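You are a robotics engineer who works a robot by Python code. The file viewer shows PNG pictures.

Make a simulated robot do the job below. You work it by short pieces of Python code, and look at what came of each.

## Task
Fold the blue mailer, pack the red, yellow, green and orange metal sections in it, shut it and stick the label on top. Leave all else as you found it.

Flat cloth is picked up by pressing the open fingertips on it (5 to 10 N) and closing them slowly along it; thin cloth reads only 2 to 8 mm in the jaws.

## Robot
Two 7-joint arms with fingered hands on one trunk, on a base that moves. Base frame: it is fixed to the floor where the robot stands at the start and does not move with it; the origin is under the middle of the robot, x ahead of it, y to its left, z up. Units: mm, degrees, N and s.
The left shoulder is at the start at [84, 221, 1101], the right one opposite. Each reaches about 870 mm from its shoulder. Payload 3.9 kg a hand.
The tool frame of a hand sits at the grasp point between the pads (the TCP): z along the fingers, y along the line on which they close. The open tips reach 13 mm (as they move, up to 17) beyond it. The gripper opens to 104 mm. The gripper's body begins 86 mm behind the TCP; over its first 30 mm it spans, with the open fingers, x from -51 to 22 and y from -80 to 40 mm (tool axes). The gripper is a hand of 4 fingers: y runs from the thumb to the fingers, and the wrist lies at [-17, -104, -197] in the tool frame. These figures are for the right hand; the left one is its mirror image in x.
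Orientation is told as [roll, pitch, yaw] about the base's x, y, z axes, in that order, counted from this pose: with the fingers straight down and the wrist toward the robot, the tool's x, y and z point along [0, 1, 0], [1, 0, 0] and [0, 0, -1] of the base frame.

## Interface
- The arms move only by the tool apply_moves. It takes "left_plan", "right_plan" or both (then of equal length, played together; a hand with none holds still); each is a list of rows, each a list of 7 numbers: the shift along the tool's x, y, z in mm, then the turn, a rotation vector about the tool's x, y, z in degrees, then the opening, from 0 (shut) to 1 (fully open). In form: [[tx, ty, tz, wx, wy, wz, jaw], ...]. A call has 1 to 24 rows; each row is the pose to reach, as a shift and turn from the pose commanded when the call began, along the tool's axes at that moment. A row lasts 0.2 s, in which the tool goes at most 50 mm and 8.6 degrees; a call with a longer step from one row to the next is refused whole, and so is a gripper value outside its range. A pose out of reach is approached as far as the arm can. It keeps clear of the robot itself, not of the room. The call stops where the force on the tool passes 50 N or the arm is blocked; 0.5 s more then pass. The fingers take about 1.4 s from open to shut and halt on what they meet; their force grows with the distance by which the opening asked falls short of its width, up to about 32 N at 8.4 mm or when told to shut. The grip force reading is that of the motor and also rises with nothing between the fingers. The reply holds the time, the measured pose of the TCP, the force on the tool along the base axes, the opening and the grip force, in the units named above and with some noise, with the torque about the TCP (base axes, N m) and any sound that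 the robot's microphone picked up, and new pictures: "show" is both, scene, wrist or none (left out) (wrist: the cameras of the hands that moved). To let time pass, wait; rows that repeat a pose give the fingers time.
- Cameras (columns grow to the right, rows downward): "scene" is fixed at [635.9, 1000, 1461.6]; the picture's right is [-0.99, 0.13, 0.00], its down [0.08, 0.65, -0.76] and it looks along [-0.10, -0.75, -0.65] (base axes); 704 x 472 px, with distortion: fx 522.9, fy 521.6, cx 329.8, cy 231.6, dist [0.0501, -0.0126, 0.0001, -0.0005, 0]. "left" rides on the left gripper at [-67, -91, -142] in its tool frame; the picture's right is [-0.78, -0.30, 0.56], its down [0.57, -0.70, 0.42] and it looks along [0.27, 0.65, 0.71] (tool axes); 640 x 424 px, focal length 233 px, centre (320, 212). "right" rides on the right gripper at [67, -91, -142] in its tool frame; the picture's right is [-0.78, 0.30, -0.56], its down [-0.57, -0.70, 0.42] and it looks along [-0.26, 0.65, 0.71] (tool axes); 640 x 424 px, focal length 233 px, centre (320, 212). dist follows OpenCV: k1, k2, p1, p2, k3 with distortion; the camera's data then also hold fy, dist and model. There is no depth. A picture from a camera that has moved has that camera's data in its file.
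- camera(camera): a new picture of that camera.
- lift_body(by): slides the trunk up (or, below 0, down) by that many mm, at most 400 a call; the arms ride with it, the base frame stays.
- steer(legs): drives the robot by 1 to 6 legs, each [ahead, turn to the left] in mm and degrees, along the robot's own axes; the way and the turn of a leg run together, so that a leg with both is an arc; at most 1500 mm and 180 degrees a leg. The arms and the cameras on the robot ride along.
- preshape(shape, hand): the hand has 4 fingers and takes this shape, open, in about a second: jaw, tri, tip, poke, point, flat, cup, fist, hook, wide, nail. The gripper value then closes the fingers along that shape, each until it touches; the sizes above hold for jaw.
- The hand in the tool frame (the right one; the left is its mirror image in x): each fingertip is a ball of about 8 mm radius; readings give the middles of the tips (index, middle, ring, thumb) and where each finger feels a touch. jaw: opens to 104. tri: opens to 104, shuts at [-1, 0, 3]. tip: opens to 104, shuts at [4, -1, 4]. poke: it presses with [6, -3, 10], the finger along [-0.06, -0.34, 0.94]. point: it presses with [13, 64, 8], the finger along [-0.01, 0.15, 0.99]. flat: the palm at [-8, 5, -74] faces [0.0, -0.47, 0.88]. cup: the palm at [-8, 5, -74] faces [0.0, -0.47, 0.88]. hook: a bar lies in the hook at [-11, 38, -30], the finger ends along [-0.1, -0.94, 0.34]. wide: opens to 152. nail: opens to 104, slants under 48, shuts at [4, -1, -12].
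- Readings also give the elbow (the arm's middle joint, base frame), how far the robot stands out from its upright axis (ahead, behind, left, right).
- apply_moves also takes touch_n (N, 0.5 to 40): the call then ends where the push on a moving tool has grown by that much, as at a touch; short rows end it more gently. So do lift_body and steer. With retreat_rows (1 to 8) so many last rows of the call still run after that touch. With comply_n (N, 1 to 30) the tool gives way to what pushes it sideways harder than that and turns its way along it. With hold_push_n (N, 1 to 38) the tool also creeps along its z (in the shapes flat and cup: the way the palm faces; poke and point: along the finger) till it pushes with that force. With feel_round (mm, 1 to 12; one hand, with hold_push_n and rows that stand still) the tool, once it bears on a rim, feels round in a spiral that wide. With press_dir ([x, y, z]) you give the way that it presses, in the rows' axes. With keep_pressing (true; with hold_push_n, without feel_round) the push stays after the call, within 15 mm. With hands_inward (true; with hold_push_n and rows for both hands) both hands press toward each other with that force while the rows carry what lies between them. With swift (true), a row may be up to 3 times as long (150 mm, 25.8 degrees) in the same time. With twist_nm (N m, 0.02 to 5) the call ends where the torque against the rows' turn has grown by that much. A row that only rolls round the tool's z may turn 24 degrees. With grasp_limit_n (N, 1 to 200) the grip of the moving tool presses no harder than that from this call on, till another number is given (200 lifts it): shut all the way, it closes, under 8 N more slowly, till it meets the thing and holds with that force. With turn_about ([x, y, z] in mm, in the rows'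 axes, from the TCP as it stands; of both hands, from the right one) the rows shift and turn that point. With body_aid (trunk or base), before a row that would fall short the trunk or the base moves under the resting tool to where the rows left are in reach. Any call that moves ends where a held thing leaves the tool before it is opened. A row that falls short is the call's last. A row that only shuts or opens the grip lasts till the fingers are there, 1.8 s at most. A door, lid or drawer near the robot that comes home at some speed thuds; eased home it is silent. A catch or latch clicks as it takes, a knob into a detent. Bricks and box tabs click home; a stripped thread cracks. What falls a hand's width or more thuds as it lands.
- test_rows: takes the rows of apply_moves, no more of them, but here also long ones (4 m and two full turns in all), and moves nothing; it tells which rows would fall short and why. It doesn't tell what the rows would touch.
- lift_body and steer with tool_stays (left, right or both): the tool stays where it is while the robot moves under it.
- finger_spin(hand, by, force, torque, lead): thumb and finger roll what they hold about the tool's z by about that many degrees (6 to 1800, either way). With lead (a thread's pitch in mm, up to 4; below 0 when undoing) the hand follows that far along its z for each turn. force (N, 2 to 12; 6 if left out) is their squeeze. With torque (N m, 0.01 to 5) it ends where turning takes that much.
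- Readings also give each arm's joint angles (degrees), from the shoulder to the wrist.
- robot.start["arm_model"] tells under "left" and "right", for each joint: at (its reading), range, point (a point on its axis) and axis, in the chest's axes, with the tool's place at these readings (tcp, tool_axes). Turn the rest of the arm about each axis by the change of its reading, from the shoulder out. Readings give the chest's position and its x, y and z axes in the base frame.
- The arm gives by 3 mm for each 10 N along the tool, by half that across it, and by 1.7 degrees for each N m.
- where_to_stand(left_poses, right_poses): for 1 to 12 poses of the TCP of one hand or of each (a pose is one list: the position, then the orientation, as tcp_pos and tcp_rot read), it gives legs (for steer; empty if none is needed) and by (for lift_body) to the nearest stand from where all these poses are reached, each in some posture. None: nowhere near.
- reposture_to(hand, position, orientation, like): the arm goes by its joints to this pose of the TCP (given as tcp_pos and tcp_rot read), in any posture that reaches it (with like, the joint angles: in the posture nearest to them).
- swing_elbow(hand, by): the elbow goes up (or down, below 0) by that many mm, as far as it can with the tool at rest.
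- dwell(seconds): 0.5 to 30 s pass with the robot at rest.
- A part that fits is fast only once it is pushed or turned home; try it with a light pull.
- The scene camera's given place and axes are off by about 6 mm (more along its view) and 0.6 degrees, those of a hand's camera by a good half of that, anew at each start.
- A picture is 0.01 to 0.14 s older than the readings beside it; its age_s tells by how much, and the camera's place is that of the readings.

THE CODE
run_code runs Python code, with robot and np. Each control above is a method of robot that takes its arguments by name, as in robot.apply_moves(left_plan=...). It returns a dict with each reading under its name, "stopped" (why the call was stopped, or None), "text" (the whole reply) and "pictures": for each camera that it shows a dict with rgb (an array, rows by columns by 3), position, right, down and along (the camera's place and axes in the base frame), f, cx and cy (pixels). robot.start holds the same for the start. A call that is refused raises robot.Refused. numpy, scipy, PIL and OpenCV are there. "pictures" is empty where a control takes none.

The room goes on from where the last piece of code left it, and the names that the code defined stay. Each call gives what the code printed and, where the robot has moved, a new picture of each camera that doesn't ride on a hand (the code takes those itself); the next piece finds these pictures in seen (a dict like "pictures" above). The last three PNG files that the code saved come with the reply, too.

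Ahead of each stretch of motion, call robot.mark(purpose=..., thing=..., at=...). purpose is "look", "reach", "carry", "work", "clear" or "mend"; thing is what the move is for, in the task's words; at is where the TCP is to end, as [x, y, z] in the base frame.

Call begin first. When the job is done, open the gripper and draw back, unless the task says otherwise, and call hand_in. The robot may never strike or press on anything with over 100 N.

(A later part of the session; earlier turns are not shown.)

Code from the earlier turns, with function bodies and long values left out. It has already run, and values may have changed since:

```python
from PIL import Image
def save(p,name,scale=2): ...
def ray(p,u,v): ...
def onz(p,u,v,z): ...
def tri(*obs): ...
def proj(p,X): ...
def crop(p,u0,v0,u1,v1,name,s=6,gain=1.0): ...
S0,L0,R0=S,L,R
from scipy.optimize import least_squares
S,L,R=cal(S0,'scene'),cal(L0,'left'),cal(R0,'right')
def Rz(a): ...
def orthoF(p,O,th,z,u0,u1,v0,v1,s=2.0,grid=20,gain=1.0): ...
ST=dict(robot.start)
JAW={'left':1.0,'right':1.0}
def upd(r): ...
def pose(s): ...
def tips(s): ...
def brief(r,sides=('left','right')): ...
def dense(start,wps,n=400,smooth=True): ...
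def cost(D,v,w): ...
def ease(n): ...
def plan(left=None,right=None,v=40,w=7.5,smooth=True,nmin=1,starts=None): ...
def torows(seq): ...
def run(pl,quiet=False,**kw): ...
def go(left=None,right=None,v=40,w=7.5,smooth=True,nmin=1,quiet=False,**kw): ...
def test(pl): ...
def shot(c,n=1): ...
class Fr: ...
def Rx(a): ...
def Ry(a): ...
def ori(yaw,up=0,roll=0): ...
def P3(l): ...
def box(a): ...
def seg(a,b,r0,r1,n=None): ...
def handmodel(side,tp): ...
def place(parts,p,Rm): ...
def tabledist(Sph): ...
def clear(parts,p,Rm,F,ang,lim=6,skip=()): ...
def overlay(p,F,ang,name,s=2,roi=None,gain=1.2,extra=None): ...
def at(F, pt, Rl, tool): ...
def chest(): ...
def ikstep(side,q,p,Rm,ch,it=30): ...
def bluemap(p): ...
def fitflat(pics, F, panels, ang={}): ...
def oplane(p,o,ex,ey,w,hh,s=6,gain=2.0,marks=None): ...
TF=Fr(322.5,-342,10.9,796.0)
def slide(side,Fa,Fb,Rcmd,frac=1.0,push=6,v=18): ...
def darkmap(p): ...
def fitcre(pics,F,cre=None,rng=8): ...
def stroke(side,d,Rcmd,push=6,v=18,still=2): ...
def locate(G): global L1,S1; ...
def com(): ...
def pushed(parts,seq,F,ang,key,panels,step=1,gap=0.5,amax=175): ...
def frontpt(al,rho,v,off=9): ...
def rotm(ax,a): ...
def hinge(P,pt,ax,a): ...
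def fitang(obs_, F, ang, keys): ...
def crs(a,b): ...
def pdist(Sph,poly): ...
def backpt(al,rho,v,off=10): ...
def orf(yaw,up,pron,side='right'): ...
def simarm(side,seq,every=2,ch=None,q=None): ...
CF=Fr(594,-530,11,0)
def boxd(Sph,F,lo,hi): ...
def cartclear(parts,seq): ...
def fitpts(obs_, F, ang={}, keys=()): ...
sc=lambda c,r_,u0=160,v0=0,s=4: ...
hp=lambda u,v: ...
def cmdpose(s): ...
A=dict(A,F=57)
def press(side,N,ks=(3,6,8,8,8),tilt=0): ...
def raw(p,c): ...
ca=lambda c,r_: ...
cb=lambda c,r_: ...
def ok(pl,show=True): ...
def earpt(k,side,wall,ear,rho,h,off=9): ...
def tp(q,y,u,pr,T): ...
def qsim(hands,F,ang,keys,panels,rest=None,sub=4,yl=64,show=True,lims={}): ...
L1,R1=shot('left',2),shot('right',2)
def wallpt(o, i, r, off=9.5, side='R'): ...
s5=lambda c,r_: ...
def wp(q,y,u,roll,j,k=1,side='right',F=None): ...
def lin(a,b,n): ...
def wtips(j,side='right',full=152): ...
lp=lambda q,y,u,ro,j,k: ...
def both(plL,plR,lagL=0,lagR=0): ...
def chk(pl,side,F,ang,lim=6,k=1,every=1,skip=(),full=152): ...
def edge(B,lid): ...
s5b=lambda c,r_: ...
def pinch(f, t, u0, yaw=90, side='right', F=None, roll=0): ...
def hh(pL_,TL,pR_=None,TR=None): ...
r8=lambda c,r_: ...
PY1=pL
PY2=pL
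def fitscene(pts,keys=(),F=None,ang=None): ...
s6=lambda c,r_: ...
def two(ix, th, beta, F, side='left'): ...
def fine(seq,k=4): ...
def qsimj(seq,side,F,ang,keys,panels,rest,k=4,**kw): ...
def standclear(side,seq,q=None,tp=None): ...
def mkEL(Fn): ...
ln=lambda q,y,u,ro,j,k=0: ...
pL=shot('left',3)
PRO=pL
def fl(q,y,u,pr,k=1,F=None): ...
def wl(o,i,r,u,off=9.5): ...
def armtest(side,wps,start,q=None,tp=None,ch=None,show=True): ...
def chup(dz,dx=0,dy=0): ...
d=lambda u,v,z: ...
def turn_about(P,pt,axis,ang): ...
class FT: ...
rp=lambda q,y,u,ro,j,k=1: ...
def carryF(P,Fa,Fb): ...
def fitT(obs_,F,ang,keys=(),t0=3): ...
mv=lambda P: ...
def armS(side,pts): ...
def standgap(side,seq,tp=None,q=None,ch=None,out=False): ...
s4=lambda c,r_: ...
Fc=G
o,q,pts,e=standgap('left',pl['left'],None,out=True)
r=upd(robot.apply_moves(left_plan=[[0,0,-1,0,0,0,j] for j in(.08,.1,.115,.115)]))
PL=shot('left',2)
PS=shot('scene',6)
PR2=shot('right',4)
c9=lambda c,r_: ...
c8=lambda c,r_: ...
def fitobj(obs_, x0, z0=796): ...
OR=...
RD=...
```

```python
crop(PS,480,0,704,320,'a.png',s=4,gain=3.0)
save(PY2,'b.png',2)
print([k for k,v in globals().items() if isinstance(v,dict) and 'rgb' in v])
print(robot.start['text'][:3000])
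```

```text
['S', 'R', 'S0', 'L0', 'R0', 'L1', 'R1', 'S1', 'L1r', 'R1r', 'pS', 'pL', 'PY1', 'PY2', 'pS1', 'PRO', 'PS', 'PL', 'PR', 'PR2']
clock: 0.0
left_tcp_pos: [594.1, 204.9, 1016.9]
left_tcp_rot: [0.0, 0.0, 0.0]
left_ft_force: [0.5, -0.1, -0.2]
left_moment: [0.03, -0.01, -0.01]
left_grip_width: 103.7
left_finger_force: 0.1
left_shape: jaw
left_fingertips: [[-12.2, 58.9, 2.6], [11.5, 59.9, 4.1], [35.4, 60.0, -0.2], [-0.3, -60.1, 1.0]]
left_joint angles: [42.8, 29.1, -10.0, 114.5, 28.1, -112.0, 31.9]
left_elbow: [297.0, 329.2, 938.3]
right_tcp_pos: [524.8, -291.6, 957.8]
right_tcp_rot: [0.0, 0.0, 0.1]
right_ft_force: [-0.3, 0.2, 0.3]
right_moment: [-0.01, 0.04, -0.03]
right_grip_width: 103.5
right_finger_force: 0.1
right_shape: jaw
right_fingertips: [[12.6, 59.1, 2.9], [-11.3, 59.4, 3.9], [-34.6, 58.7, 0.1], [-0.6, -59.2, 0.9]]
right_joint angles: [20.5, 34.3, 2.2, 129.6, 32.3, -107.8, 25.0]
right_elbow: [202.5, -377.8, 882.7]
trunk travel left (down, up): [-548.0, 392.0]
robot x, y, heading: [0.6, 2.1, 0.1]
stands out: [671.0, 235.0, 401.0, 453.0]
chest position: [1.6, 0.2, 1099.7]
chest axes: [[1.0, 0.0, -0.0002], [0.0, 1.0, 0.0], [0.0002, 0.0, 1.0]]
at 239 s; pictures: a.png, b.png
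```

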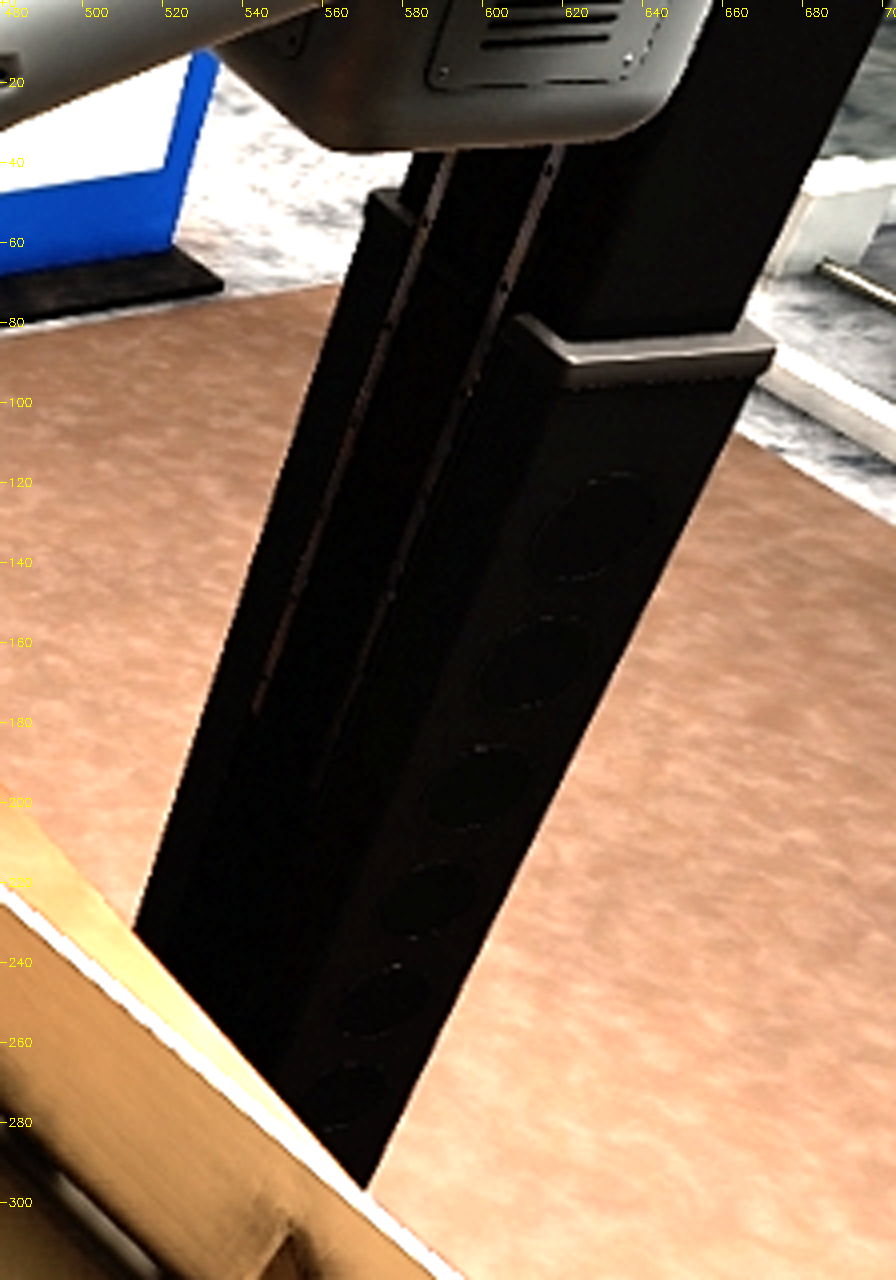

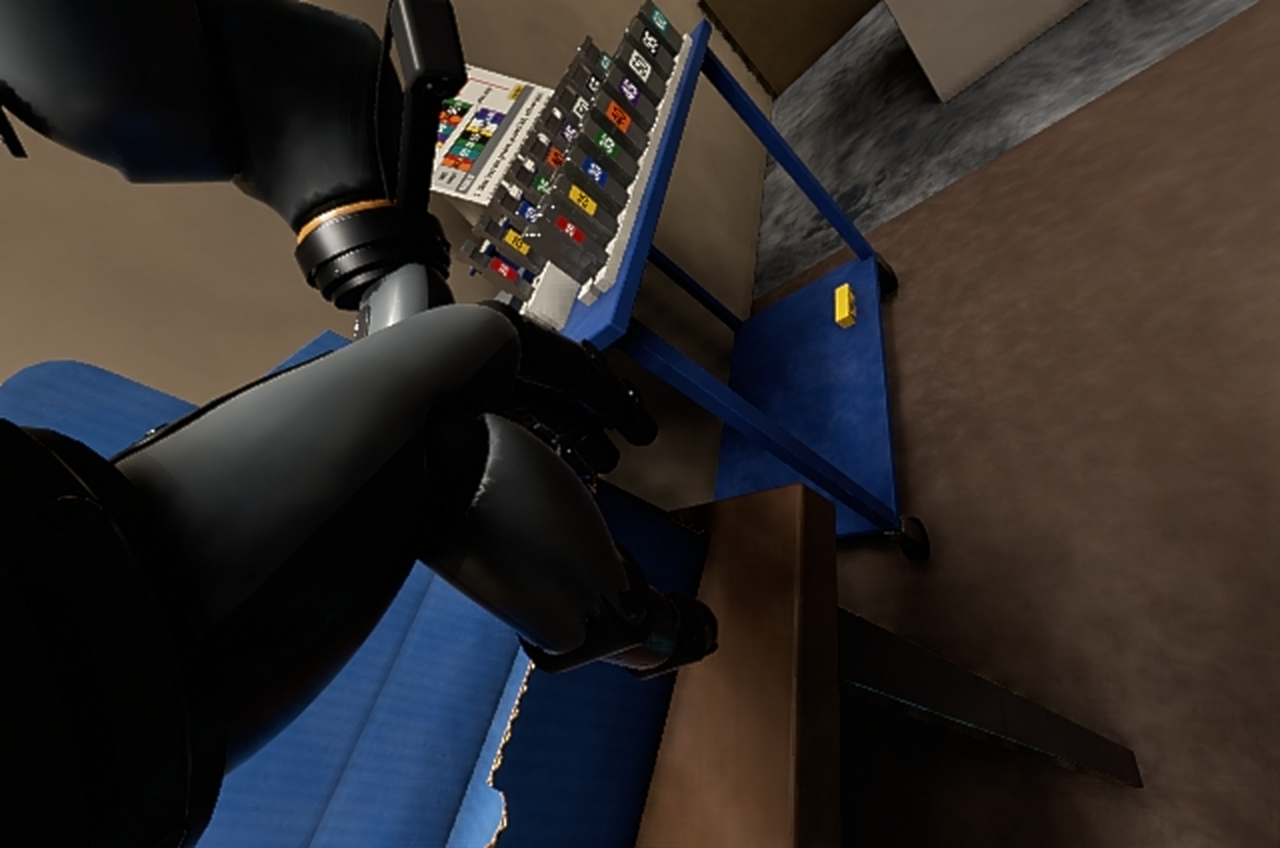

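```python
c4=lambda c,r_:(480+c/4-.5,r_/4-.5)
def ony(p,u,v,y): o,r=ray(p,u,v);return o+r*(y-o[1])/r[1]
for w in(60,80,100,120):
    print(w,'FR',ony(PS,*c4(368,192),-w).round(),'FL',ony(PS,*c4(568,358),w).round(),'BL',ony(PS,*c4(773,347),w).round())
for w in(100,130,160): print(w,'chest',ony(PS,*c4(335,148),w).round(),ony(PS,*c4(640,130),w).round(),ony(PS,*c4(212,48),-w).round())
print('leg foot',onz(PY2,*hp(1142,786),0).round(),onz(PY2,*hp(1133,750),0).round(),TF.l(onz(PY2,*hp(1142,786),0)).round())
for n in('L0','R0','L1','R1'): print(n,np.round(globals()[n]['position']))
Image.fromarray(np.vstack([np.hstack([L0['rgb'],R0['rgb']]),np.hstack([L1['rgb'],R1['rgb']])])).save('a.png')
Image.fromarray(np.vstack([np.hstack([PY1['rgb'],PRO['rgb']]),np.hstack([pL['rgb'],R['rgb']])])).save('b.png')
```

```text
60 FR [-34. -60. 982.] FL [-98.  60. 939.] BL [-211.   60.  937.]
80 FR [-47. -80. 973.] FL [-83.  80. 950.] BL [-193.   80.  948.]
100 FR [ -59. -100.  964.] FL [-67. 100. 961.] BL [-175.  100.  959.]
120 FR [ -72. -120.  955.] FL [-52. 120. 972.] BL [-157.  120.  970.]
100 chest [  89.  100. 1076.] [ -56.  100. 1075.] [  56. -100. 1050.]
130 chest [ 108.  130. 1088.] [ -33.  130. 1087.] [  40. -130. 1038.]
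160 chest [ 126.  160. 1101.] [ -10.  160. 1100.] [  24. -160. 1027.]
leg foot [ 348. -269.    0.] [ 354. -307.    0.] [  38.   67. -796.]
L0 [ 502.  138. 1160.]
R0 [ 434. -224. 1099.]
L1 [354.   6. 918.]
R1 [ 350. -425.  995.]
at 239 s; pictures: a.png, b.png
```

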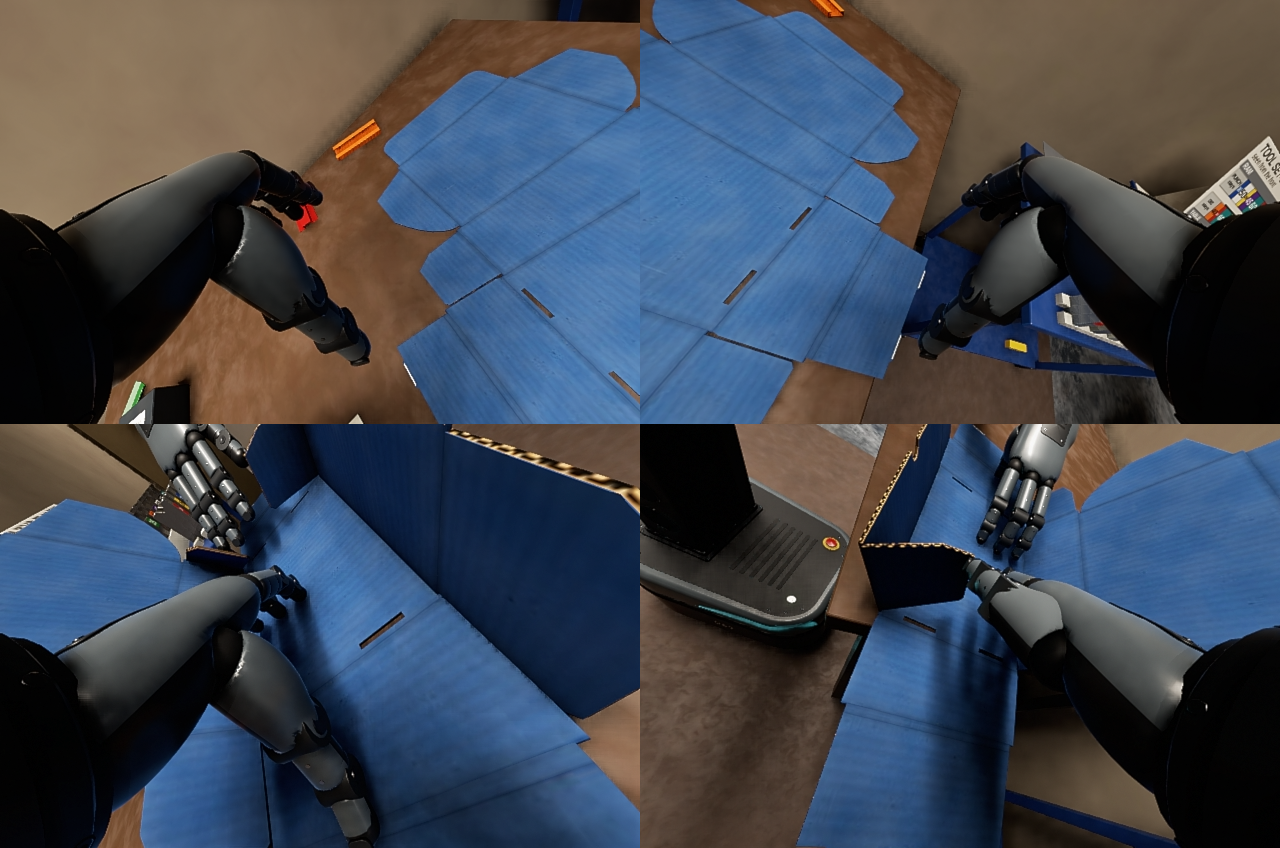

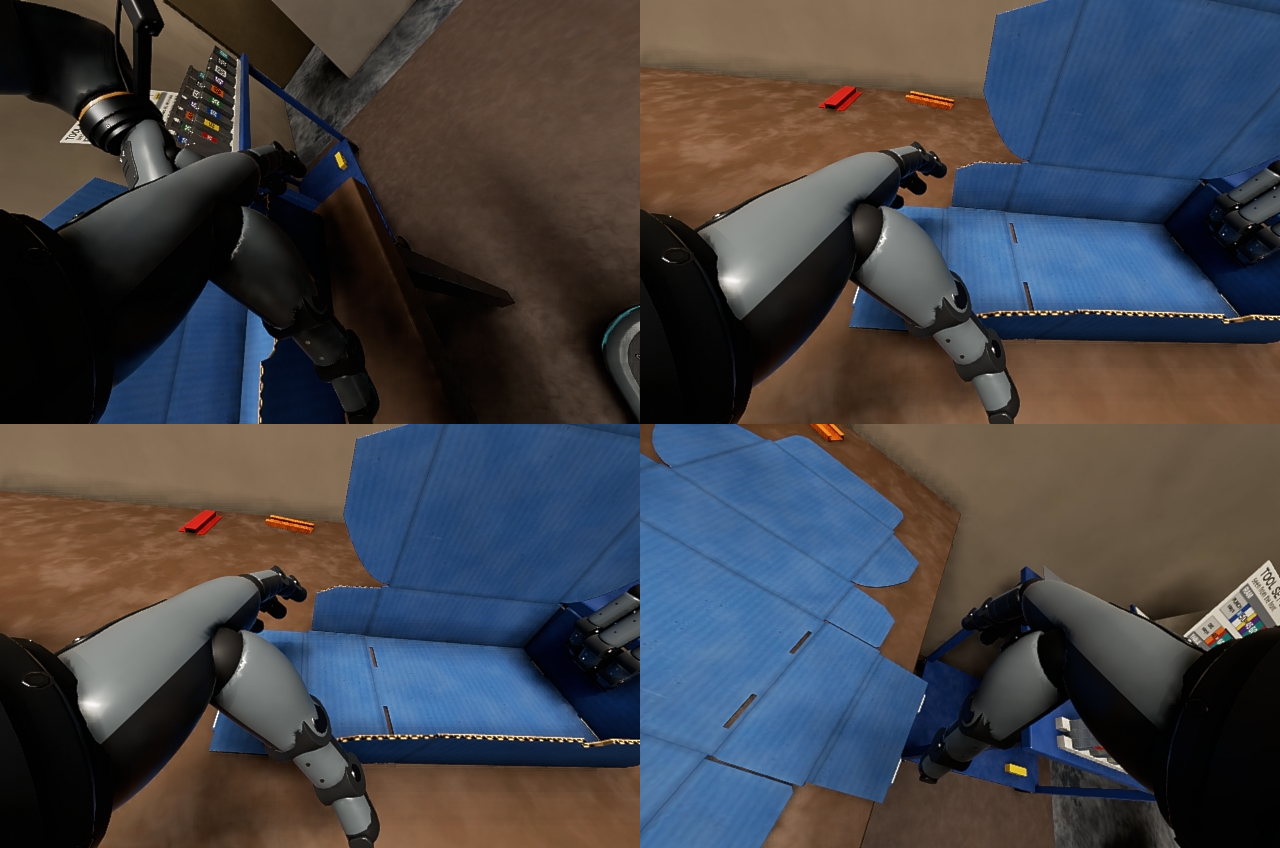

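```python
sR=cmdpose('right');pR=pose('right')
parkR=(np.array([300,-455,930.]),ori(0,12,0),.42)
plR=plan(right=[(pR[0]+[0,0,45],pR[1],.42),(pR[0]+[-50,-70,95],pR[1],.42),(np.array([370,-300,975.]),ori(8,12,0),.42),parkR],v=42,w=7,starts={'right':sR})
pL=(*pose('left'),JAW['left']);g0=(pL[0]+[0,0,.5],pL[1],0.0)
g1=(np.array([547,-30,pL[0][2]+1.5]),Rz(9)@pL[1],0.0)
plL={'left':[pL]+[g0]*5+plan(left=[g1],v=16,w=2.5,starts={'left':g0})['left'][1:]}
pl=both(plL,plR);print(len(plL['left']),len(plR['right']))
chk(plR,'right',Fc,A,lim=8,every=2)
o=standgap('left',plL['left']);print(o);assert min(o)>40 and ok(pl)
robot.mark(purpose='carry',thing='blue mailer',at=g1[0].round().tolist())
r=run(pl);assert not r['stopped']
PS=shot('scene',3);PL=shot('left',2)
Fg=Fr(560,-150,3)
overlay(PS,Fg,A,'a.png',s=5,roi=(220,0,480,200),gain=1.3);overlay(PL,Fg,A,'b.png',s=2,gain=1.3)
```

```text
12 17
0 j0.42 [-60. 124.  76.] [-130.   88.   61.] middle-eFL:-6 middle-oL:-7 middle-sL:-6 middle-iL:-2 ring-sL:4 ring-iL:4
2 j0.42 [-61. 123. 120.] [-131.   87.  104.] 
4 j0.42 [-79.  73. 173.] [-150.   37.  156.] 
6 j0.42 [-101.   -3.  181.] [-173.  -36.  165.] 
8 j0.42 [-118.  -84.  181.] [-192. -112.  166.] 
10 j0.42 [-133. -164.  181.] [-208. -188.  166.] 
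12 j0.42 [-146. -245.  175.] [-223. -263.  160.] 
14 j0.42 [-156. -323.  152.] [-234. -336.  137.] 
16 j0.42 [-160. -364.  136.] [-239. -376.  121.] 
[134, 134, 134, 134, 134, 134, 127, 118, 112, 108, 105, 104]
right hand would fall short: row 8, 9, 10, 11, 12, 13, 14, 15, 16 (row 8: the arm would meet the robot's body; short by 38.0 mm and 2.0 degrees; another posture of the arm reaches the last pose; with body_aid the robot looks for a place from which the rows are in reach)
Traceback (most recent call last):
  File "code161", line 9, in <module>
    o=standgap('left',plL['left']);print(o);assert min(o)>40 and ok(pl)
                                                   ^^^^^^^^^^^^^^^^^^^^
AssertionError
at 239 s; pictures: scene
```

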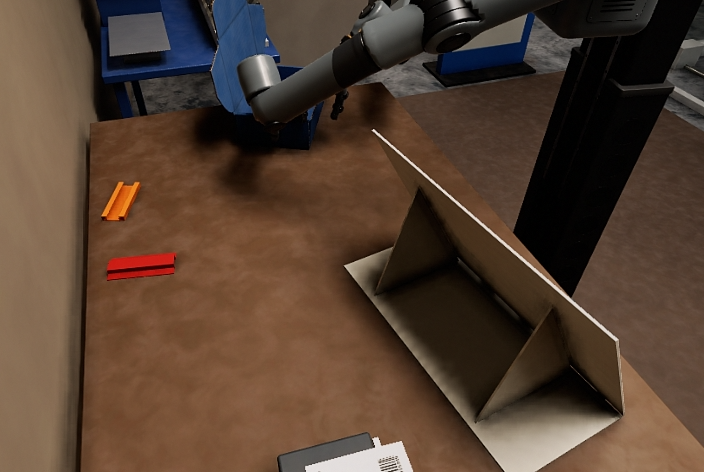

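```python
parkR=(np.array([345,-470,890.]),ori(-5,8,0),.42)
plR=plan(right=[(pR[0]+[0,0,35],pR[1],.42),(pR[0]+[-30,-70,62],ori(12,8,0),.42),(np.array([450,-300,925.]),ori(3,6,0),.42),parkR],v=42,w=7,starts={'right':sR})
pl=both(plL,plR);print(len(plL['left']),len(plR['right']))
chk(plR,'right',Fc,A,lim=14,every=1)
assert ok(pl)
robot.mark(purpose='carry',thing='blue mailer',at=g1[0].round().tolist())
r=run(pl);assert not r['stopped']
PS=shot('scene',3);PL=shot('left',2)
Fg=Fr(560,-150,3)
overlay(PS,Fg,A,'a.png',s=5,roi=(220,0,480,200),gain=1.3);overlay(PL,Fg,A,'b.png',s=2,gain=1.3)
```

```text
12 16
0 j0.42 [-60. 124.  76.] [-130.   88.   61.] index-eFL:11 index-oL:8 index-sL:8 middle-eFL:-6 middle-oL:-7 middle-sL:-6 middle-iL:-2 ring-eFL:8 ring-oL:11 ring-sL:4 ring-iL:4
1 j0.42 [-60. 124.  90.] [-130.   88.   75.] index-oL:13 index-sL:13 middle-eFL:6 middle-oL:4 middle-sL:4 middle-iL:6 ring-sL:12 ring-iL:12
2 j0.42 [-61. 122. 121.] [-132.   87.  105.] 
3 j0.42 [-66.  85. 139.] [-139.   54.  126.] 
4 j0.42 [-69.  43. 144.] [-144.   15.  134.] 
5 j0.42 [-68.   1. 142.] [-144.  -24.  133.] 
6 j0.42 [-65. -41. 140.] [-142.  -64.  131.] 
7 j0.42 [-62. -83. 136.] [-139. -103.  128.] 
8 j0.42 [ -59. -125.  132.] [-138. -143.  125.] 
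9 j0.42 [ -59. -167.  127.] [-138. -183.  121.] 
10 j0.42 [ -64. -208.  123.] [-143. -222.  116.] 
11 j0.42 [ -72. -249.  117.] [-151. -260.  109.] 
12 j0.42 [ -83. -289.  110.] [-162. -298.  102.] 
13 j0.42 [ -96. -328.  102.] [-176. -335.   93.] 
14 j0.42 [-107. -357.   96.] [-187. -362.   87.] 
15 j0.42 [-113. -370.   93.] [-193. -374.   84.] 
t 243.9 stopped: None
  left [547.0, -29.5, 832.8] [0.0, -4.2, -84.5] F [-0.4, 0.2, -0.6] M [-0.03, -0.01, 0.03] w 9.1 gf 31.4 elb [365.0, 302.6, 1221.0] q [80.3, 36.2, -118.0, 75.2, -7.0, 22.7, 83.1]
  right [343.0, -469.2, 892.7] [-0.8, -6.9, -5.4] F [0.3, 0.0, -0.3] M [-0.02, 0.01, 0.03] w 63.6 gf 0.0 elb [-1.1, -481.1, 1336.3] q [79.1, 129.8, -135.5, 116.8, -84.3, -5.7, 172.6]
  * left_touch : [[-8.5, 9.3, 3.5], [12.6, 11.0, 2.9], [32.6, 13.0, -0.6], [-0.9, -0.2, 2.8]]
  * left joints allow a turn about the tool's z of : [70.0, -200.0]
  * right joints allow a turn about the tool's z of : [0.0, 0.0]
at 244 s; pictures: scene, a.png, b.png
```

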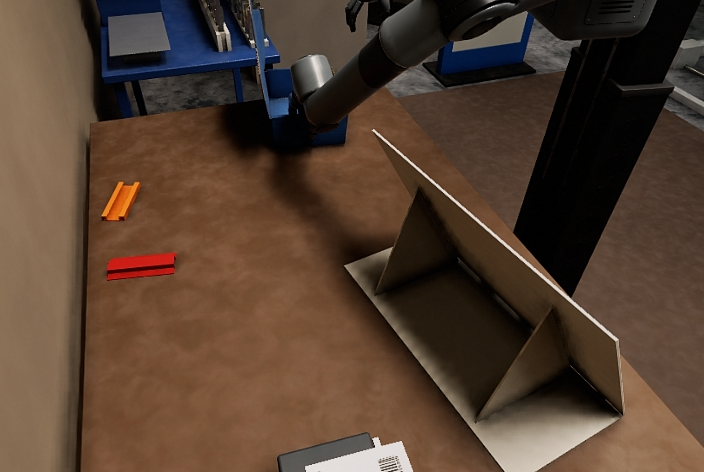

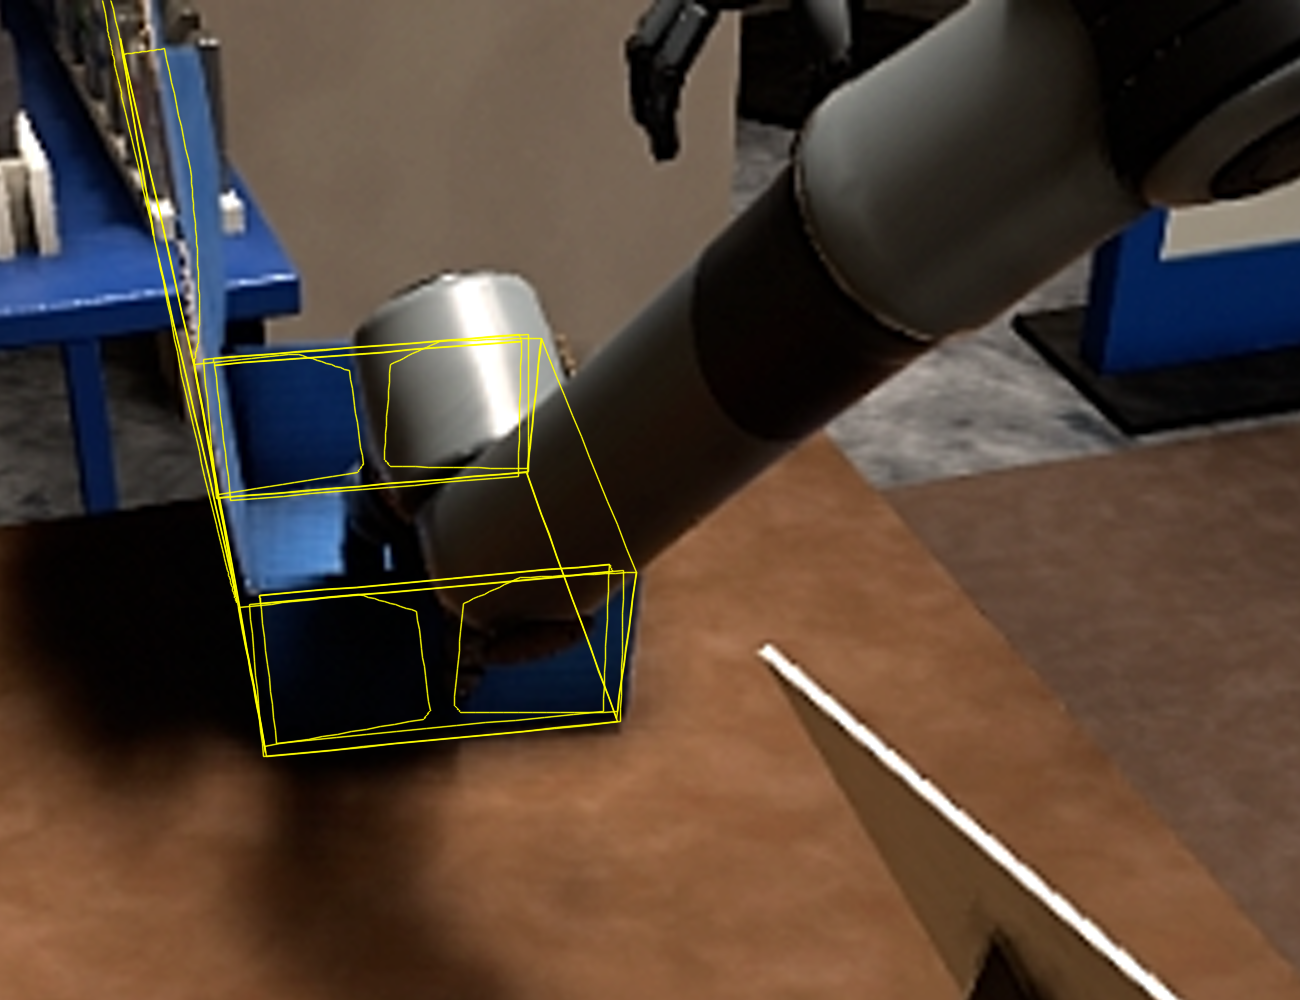

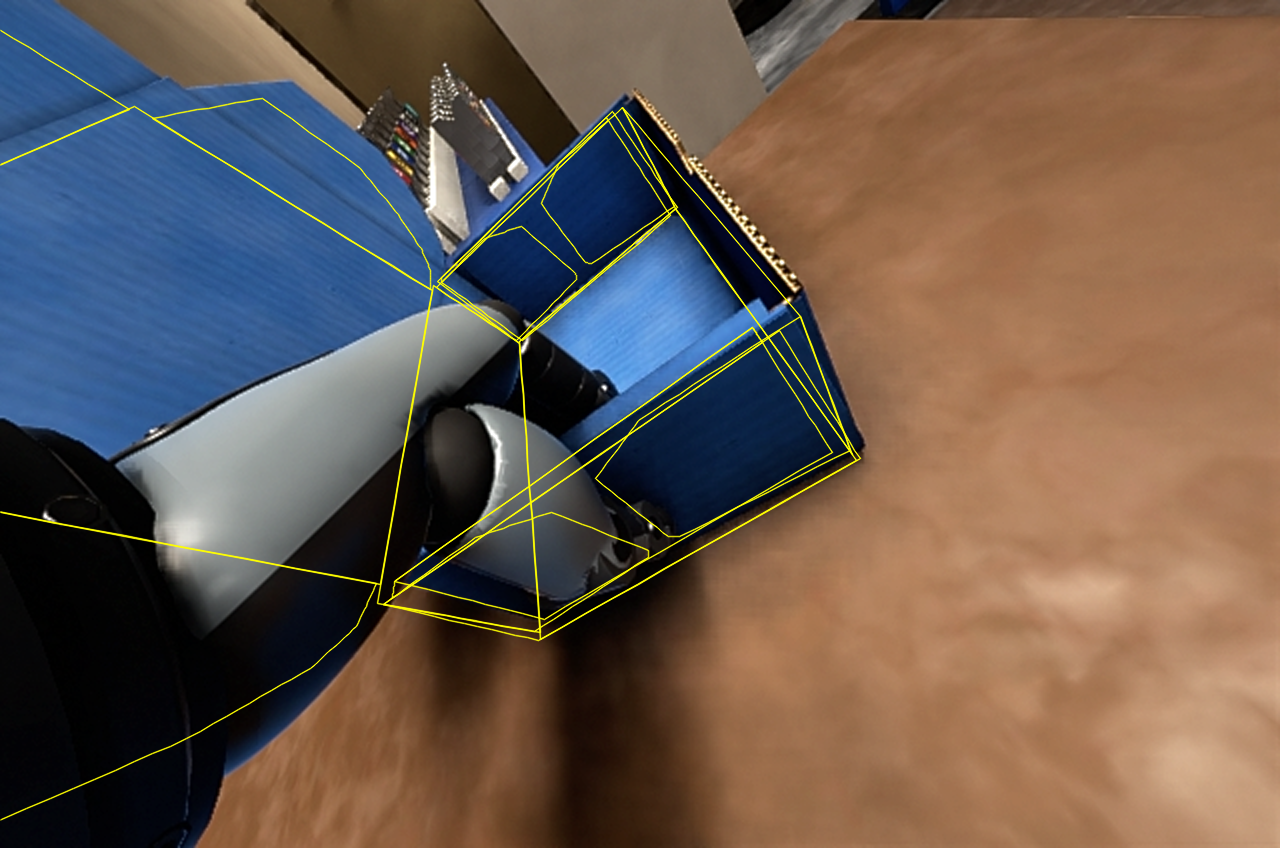

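```python
def gpose(c,z,yaw,j,side='left',roll=None,up=None):
    # finger/thumb midpoint over c, tip centres at height z (base frame)
    T=wtips(j,side);ro=(4 if side=='right' else -4) if roll is None else roll
    Rl=ori(yaw,-0.6 if up is None else up,ro);m=np.array([T[1][0]*.55,0,0]);zz=np.sort((T@Rl.T)[:,2])[:3].mean()
    p=np.array([c[0],c[1],0])-Rl@m;p[2]=z-zz;return (p,Rl,j)
c0=chest();pL=(*pose('left'),0.0)
gO=gpose(OR[:2],804,OR[2]-90,.45);print((gO[0]+wtips(.45,'left')@gO[1].T).round(1))
for DX in(230,):
    pre=[(pL[0]+[0,0,100],pL[1],.3),(np.array([570,60,945.]),ori(-50,3,0),.4),(np.array([585,135,925.]),ori(-12,5,0),.45)]
    pl=plan(left=pre,starts={'left':pL});o,q,pts,e=standgap('left',pl['left'],out=True);print('pre',o,q.round(),pts[3].round(),round(e))
    gaps=[]
    for f in np.linspace(0,1,8):
        o,_,pts,e=standgap('left',[(pre[-1][0]+[DX*f,0,0],pre[-1][1],.45)],q=q,ch=chup(0,DX*f),out=True);gaps+=o
    print('drive',gaps)
    ch=chup(0,DX);st=(pre[-1][0]+[DX,0,0],pre[-1][1],.45)
    pl=plan(left=[(gO[0]+[0,0,50],gO[1],.45),gO],starts={'left':st});o,q1,pts,e=standgap('left',pl['left'],q=q,ch=ch,out=True);print('orange',o,q1.round(),pts[3].round(),round(e))
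    Fg=Fr(556,-154,2);pO=gpose(Fg.w([8,-54,0]),808,-88,.3)
    pl=plan(left=[(gO[0]+[0,0,60],gO[1],.3),(np.array([640,130,930.]),ori(-40,0,0),.3),(np.array([545,-20,935.]),ori(-80,0,0),.3),(pO[0]+[0,0,110],pO[1],.3),pO],starts={'left':gO});o,q2,pts,e=standgap('left',pl['left'],q=q1,ch=ch,out=True);print('place',o,q2.round(),pts[3].round(),round(e))
    for yw in(90,70,0):
        gR=gpose(RD[:2],805,yw+1.5,.3 if yw else .9)
        pl=plan(left=[(pO[0]+[0,0,120],pO[1],.3),(np.array([560,0,940.]),ori(-60,0,0),.3),(np.array([700,160,920.]),ori(-10+yw/5,0,0),.3),(gR[0]+[0,0,50],gR[1],gR[2]),gR],starts={'left':pO});o,q3,pts,e=standgap('left',pl['left'],q=q2,ch=ch,out=True);print('red',yw,o,q3.round(),pts[3].round(),round(e))
```

```text
[[982.1 104.2 804.7]
 [985.1 125.5 802.4]
 [987.9 147.5 804.9]
 [900.  125.1 805.8]]
pre [103, 108, 121, 142, 155, 156, 152, 145, 138, 134, 128, 122, 117, 114, 114, 113] [ 108.   57. -143.  113.   10.  -29.  128.] [ 320.  362. 1366.] 0
drive [113, 113, 113, 119, 129, 143, 160, 180]
orange [180, 189, 204, 201, 194, 183, 162, 152] [  88.   29. -142.   64.   32.   -6.  125.] [ 607.  264. 1241.] 0
place [152, 160, 178, 192, 196, 200, 187, 170, 152, 134, 115, 99, 98, 107, 123, 145, 170, 197, 214, 220, 226, 231, 222, 207, 195, 190] [  93.    9. -124.   94.   14.   -7.   86.] [ 604.  155. 1240.] 0
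red 90 [190, 196, 208, 223, 234, 230, 223, 216, 207, 178, 158, 151, 146, 143, 138, 135, 134, 135, 137, 140, 143, 148, 155, 163, 171, 179, 184, 179, 171, 162, 153, 138, 131] [  83.   35. -126.   66.   84.  -66.  148.] [ 598.  296. 1229.] 27
red 70 [190, 196, 208, 222, 234, 230, 224, 217, 211, 183, 160, 151, 145, 141, 136, 133, 131, 131, 133, 134, 137, 143, 151, 161, 170, 177, 180, 173, 163, 149, 142] [  86.   41. -131.   78.   70.  -55.  145.] [ 592.  321. 1253.] 26
red 0 [190, 196, 208, 223, 234, 230, 223, 217, 209, 180, 158, 145, 135, 127, 121, 118, 118, 116, 118, 125, 134, 143, 147, 134, 116, 107] [  76.   60. -127.   78.   12.  -10.  121.] [ 538.  409. 1239.] 20
at 244 s; pictures: none, as the robot has not moved
```

```python
PS=shot('scene',4);crop(PS,60,110,190,300,'a.png',s=5,gain=1.8)
for px in((90.5,123),(88,200),(86,280)): print(TF.l(onz(PS,*px,796)).round())
print('OR in TF',TF.l([*OR[:2],796]).round(),OR[2]-10.9)
for j in(.34,.38,.45):
    g=gpose(OR[:2],804,OR[2]-90,j);H=place(handmodel('left',wtips(j,'left')),*g[:2])
    print(j,{k:round(float((TF.l(v[:,:3])[:,0]+v[:,3]).max())) for k,v in H.items()})
crop(L0,300,20,480,180,'b.png',s=6,gain=1.5)
```

```text
[758.  -1.   0.]
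[761. 315.   0.]
[761. 545.   0.]
OR in TF [698. 342.   0.] 71.87454530457585
0.34 {'index': 748, 'middle': 761, 'ring': 763, 'thumb': 683, 'palm': 749, 'wrist': 679, 'cam': 618}
0.38 {'index': 749, 'middle': 762, 'ring': 764, 'thumb': 683, 'palm': 749, 'wrist': 679, 'cam': 618}
0.45 {'index': 751, 'middle': 765, 'ring': 766, 'thumb': 683, 'palm': 749, 'wrist': 679, 'cam': 618}
at 244 s; pictures: a.png, b.png
```

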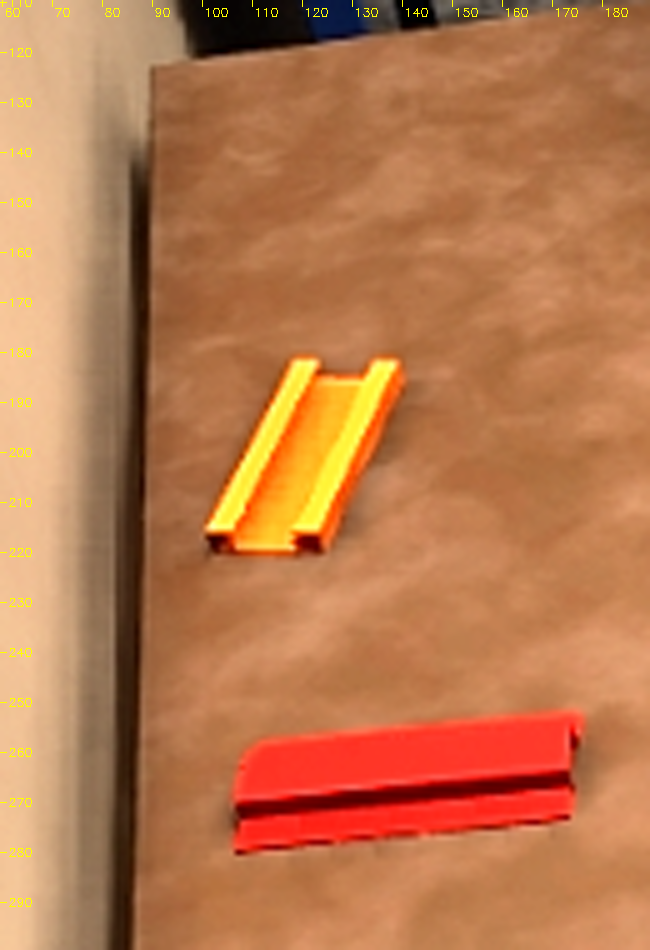

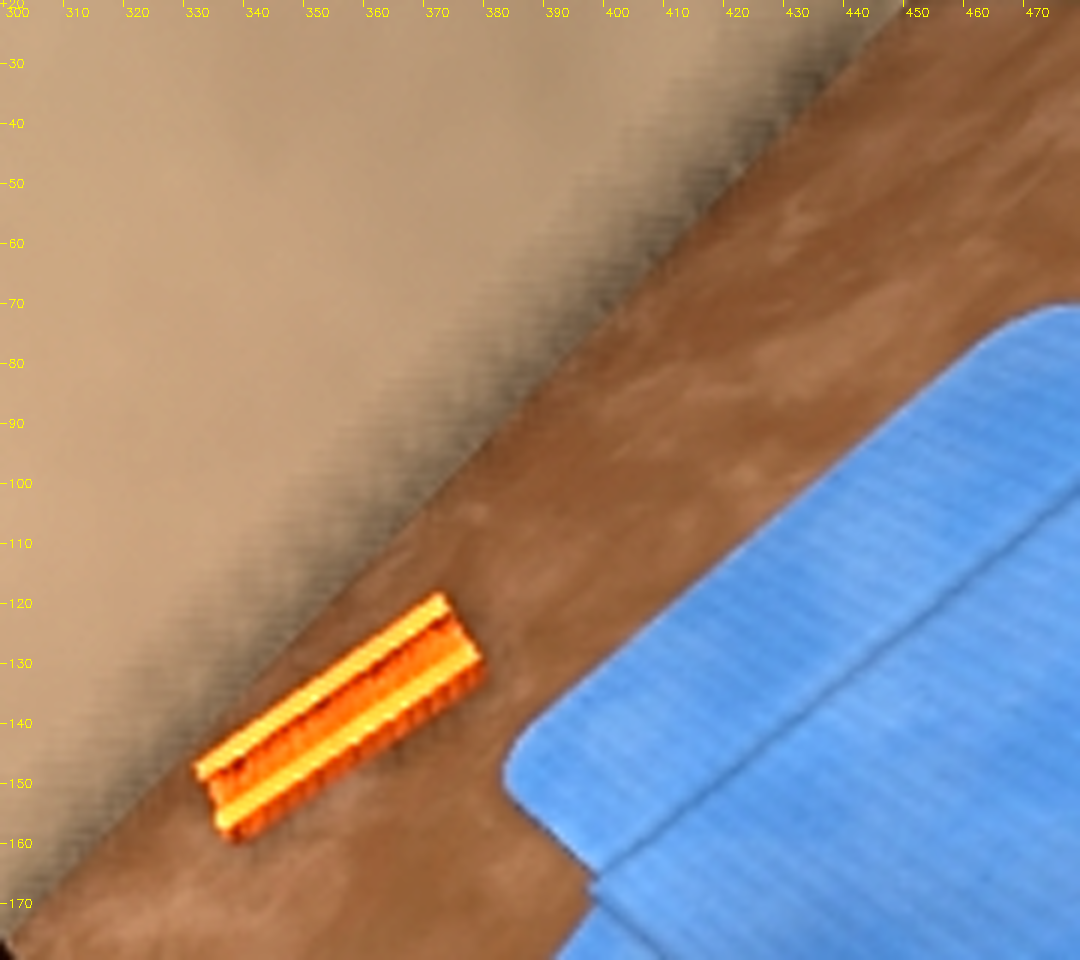

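```python
for px in((752,312),(760,220),(772,100)): print(TF.l(onz(PY2,*hp(*px),0)).round())
crop(PY2,340,20,470,290,'a.png',s=4,gain=2.2)
x,e=tri((PY1,340,160),(PY2,422,152),(R0,376,346));print(x.round(),e,CF.l(x).round())
crop(PY2,405,132,440,172,'b.png',s=20,gain=1.3);crop(R0,360,332,395,360,'c.png',s=20,gain=1.3)
```

```text
[  770. -1230.  -796.]
[  778. -1798.  -796.]
[  781. -2878.  -796.]
[  792. -1105.   166.] [1.5, 2.4, 1.2] [  84. -603.  166.]
at 244 s; pictures: a.png, b.png, c.png
```

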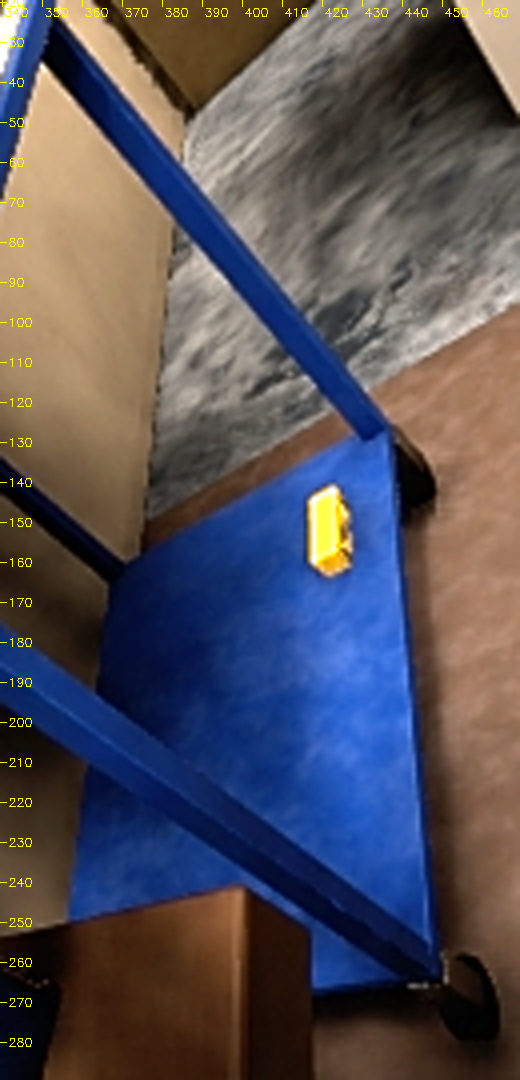

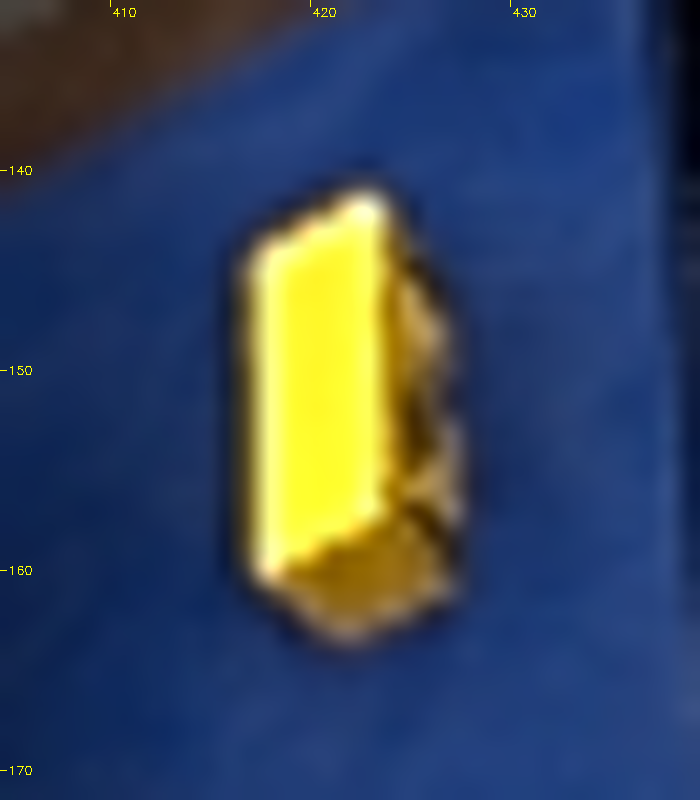

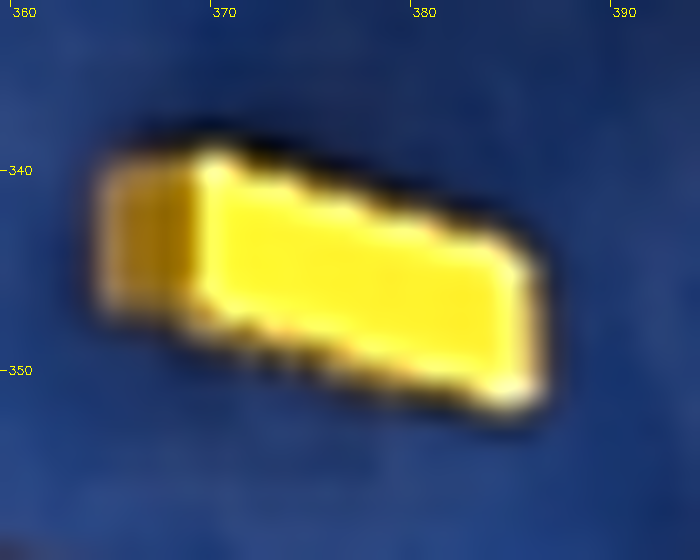

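```python
pL=(*pose('left'),0.0);op=(pL[0]+[0,0,-1],pL[1],.3)
pre=[(pL[0]+[0,0,60],pL[1],.3),(pL[0]+[0,12,108],pL[1],.32),(np.array([565,65,945.]),ori(-52,3,0),.38),(np.array([600,105,915.]),ori(-14,5,0),.38)]
pl={'left':[pL,op]+plan(left=pre,v=36,w=7.5,starts={'left':op})['left'][1:]}
Fg=Fr(556,-154,2);chk(pl,'left',Fg,A,lim=10)
o=standgap('left',pl['left']);print(o);assert min(o)>40 and ok(pl)
robot.mark(purpose='clear',thing='blue mailer',at=pre[1][0].round().tolist())
r=upd(robot.apply_moves(left_plan=[[0,0,0,0,0,0,.3]]));JAW['left']=.3;brief(r,['left'])
robot.mark(purpose='reach',thing='orange metal section',at=gpose(OR[:2],804,OR[2]-90,.38)[0].round().tolist())
pl=plan(left=pre,v=36,w=7.5);assert ok(pl)
r=run(pl);assert not r['stopped']
PS=shot('scene',3);PL=shot('left',2)
overlay(PS,Fg,A,'a.png',s=5,roi=(220,0,480,200),gain=1.3);overlay(PL,Fg,A,'b.png',s=2,gain=1.3)
```

```text
0 j0.00 [  7. 117.  32.] [ -5. 133.  32.] index-eFL:-3 index-oL:0 index-sL:9 index-iL:-7 middle-eFL:7 middle-eBL:-4 middle-oL:-1 middle-iL:-8 ring-eBL:-5 ring-oL:-2 ring-sL:8 ring-iL:-7 thumb-eFL:3 thumb-eBL:8 thumb-oL:-0 thumb-iL:6
1 j0.30 [ 9. 94. 32.] [ -7. 155.  29.] 
2 j0.30 [ 9. 94. 44.] [ -7. 155.  41.] 
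3 j0.30 [ 9. 94. 70.] [ -7. 155.  67.] 
4 j0.30 [  9.  95. 104.] [ -7. 156. 101.] 
5 j0.32 [  9. 102. 137.] [ -6. 165. 134.] 
6 j0.33 [ 14. 116. 142.] [ -8. 179. 139.] 
7 j0.34 [ 22. 136. 144.] [ -9. 199. 141.] 
8 j0.36 [ 31. 160. 144.] [ -8. 220. 142.] 
9 j0.37 [ 41. 183. 145.] [ -6. 239. 142.] 
10 j0.38 [ 50. 199. 145.] [ -4. 250. 142.] 
11 j0.38 [ 58. 213. 143.] [ -2. 257. 140.] 
12 j0.38 [ 66. 227. 139.] [  1. 263. 135.] 
13 j0.38 [ 75. 239. 133.] [  6. 267. 129.] 
14 j0.38 [ 83. 249. 125.] [ 11. 269. 121.] 
15 j0.38 [ 89. 256. 119.] [ 16. 268. 114.] 
16 j0.38 [ 92. 258. 116.] [ 18. 267. 111.] 
[103, 102, 107, 119, 137, 152, 151, 145, 137, 131, 129, 127, 125, 125, 127, 129, 130]
t 245.5 stopped: None
  left [547.4, -29.4, 833.0] [0.1, -4.2, -84.5] F [0.1, -0.4, 0.0] M [0.01, -0.02, -0.03] w 46.0 gf 0.1 elb [367.3, 303.2, 1220.6] q [80.3, 36.2, -118.0, 75.2, -7.0, 22.7, 83.1]
  * left_mean force : [-0.12, -0.25, -0.03]
  * right_mean force : [0.22, 0.05, -0.12]
  * left joints allow a turn about the tool's z of : [70.0, -200.0]
t 249.0 stopped: None
  left [597.8, 105.8, 915.3] [0.1, -4.9, -13.6] F [-0.4, -0.5, -0.2] M [-0.03, -0.03, 0.01] w 57.0 gf 0.0 elb [330.9, 363.7, 1329.8] q [98.4, 54.8, -131.2, 109.1, 17.1, -32.3, 116.3]
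  * left joints allow a turn about the tool's z of : [360.0, -120.0]
at 249 s; pictures: scene, a.png, b.png
```

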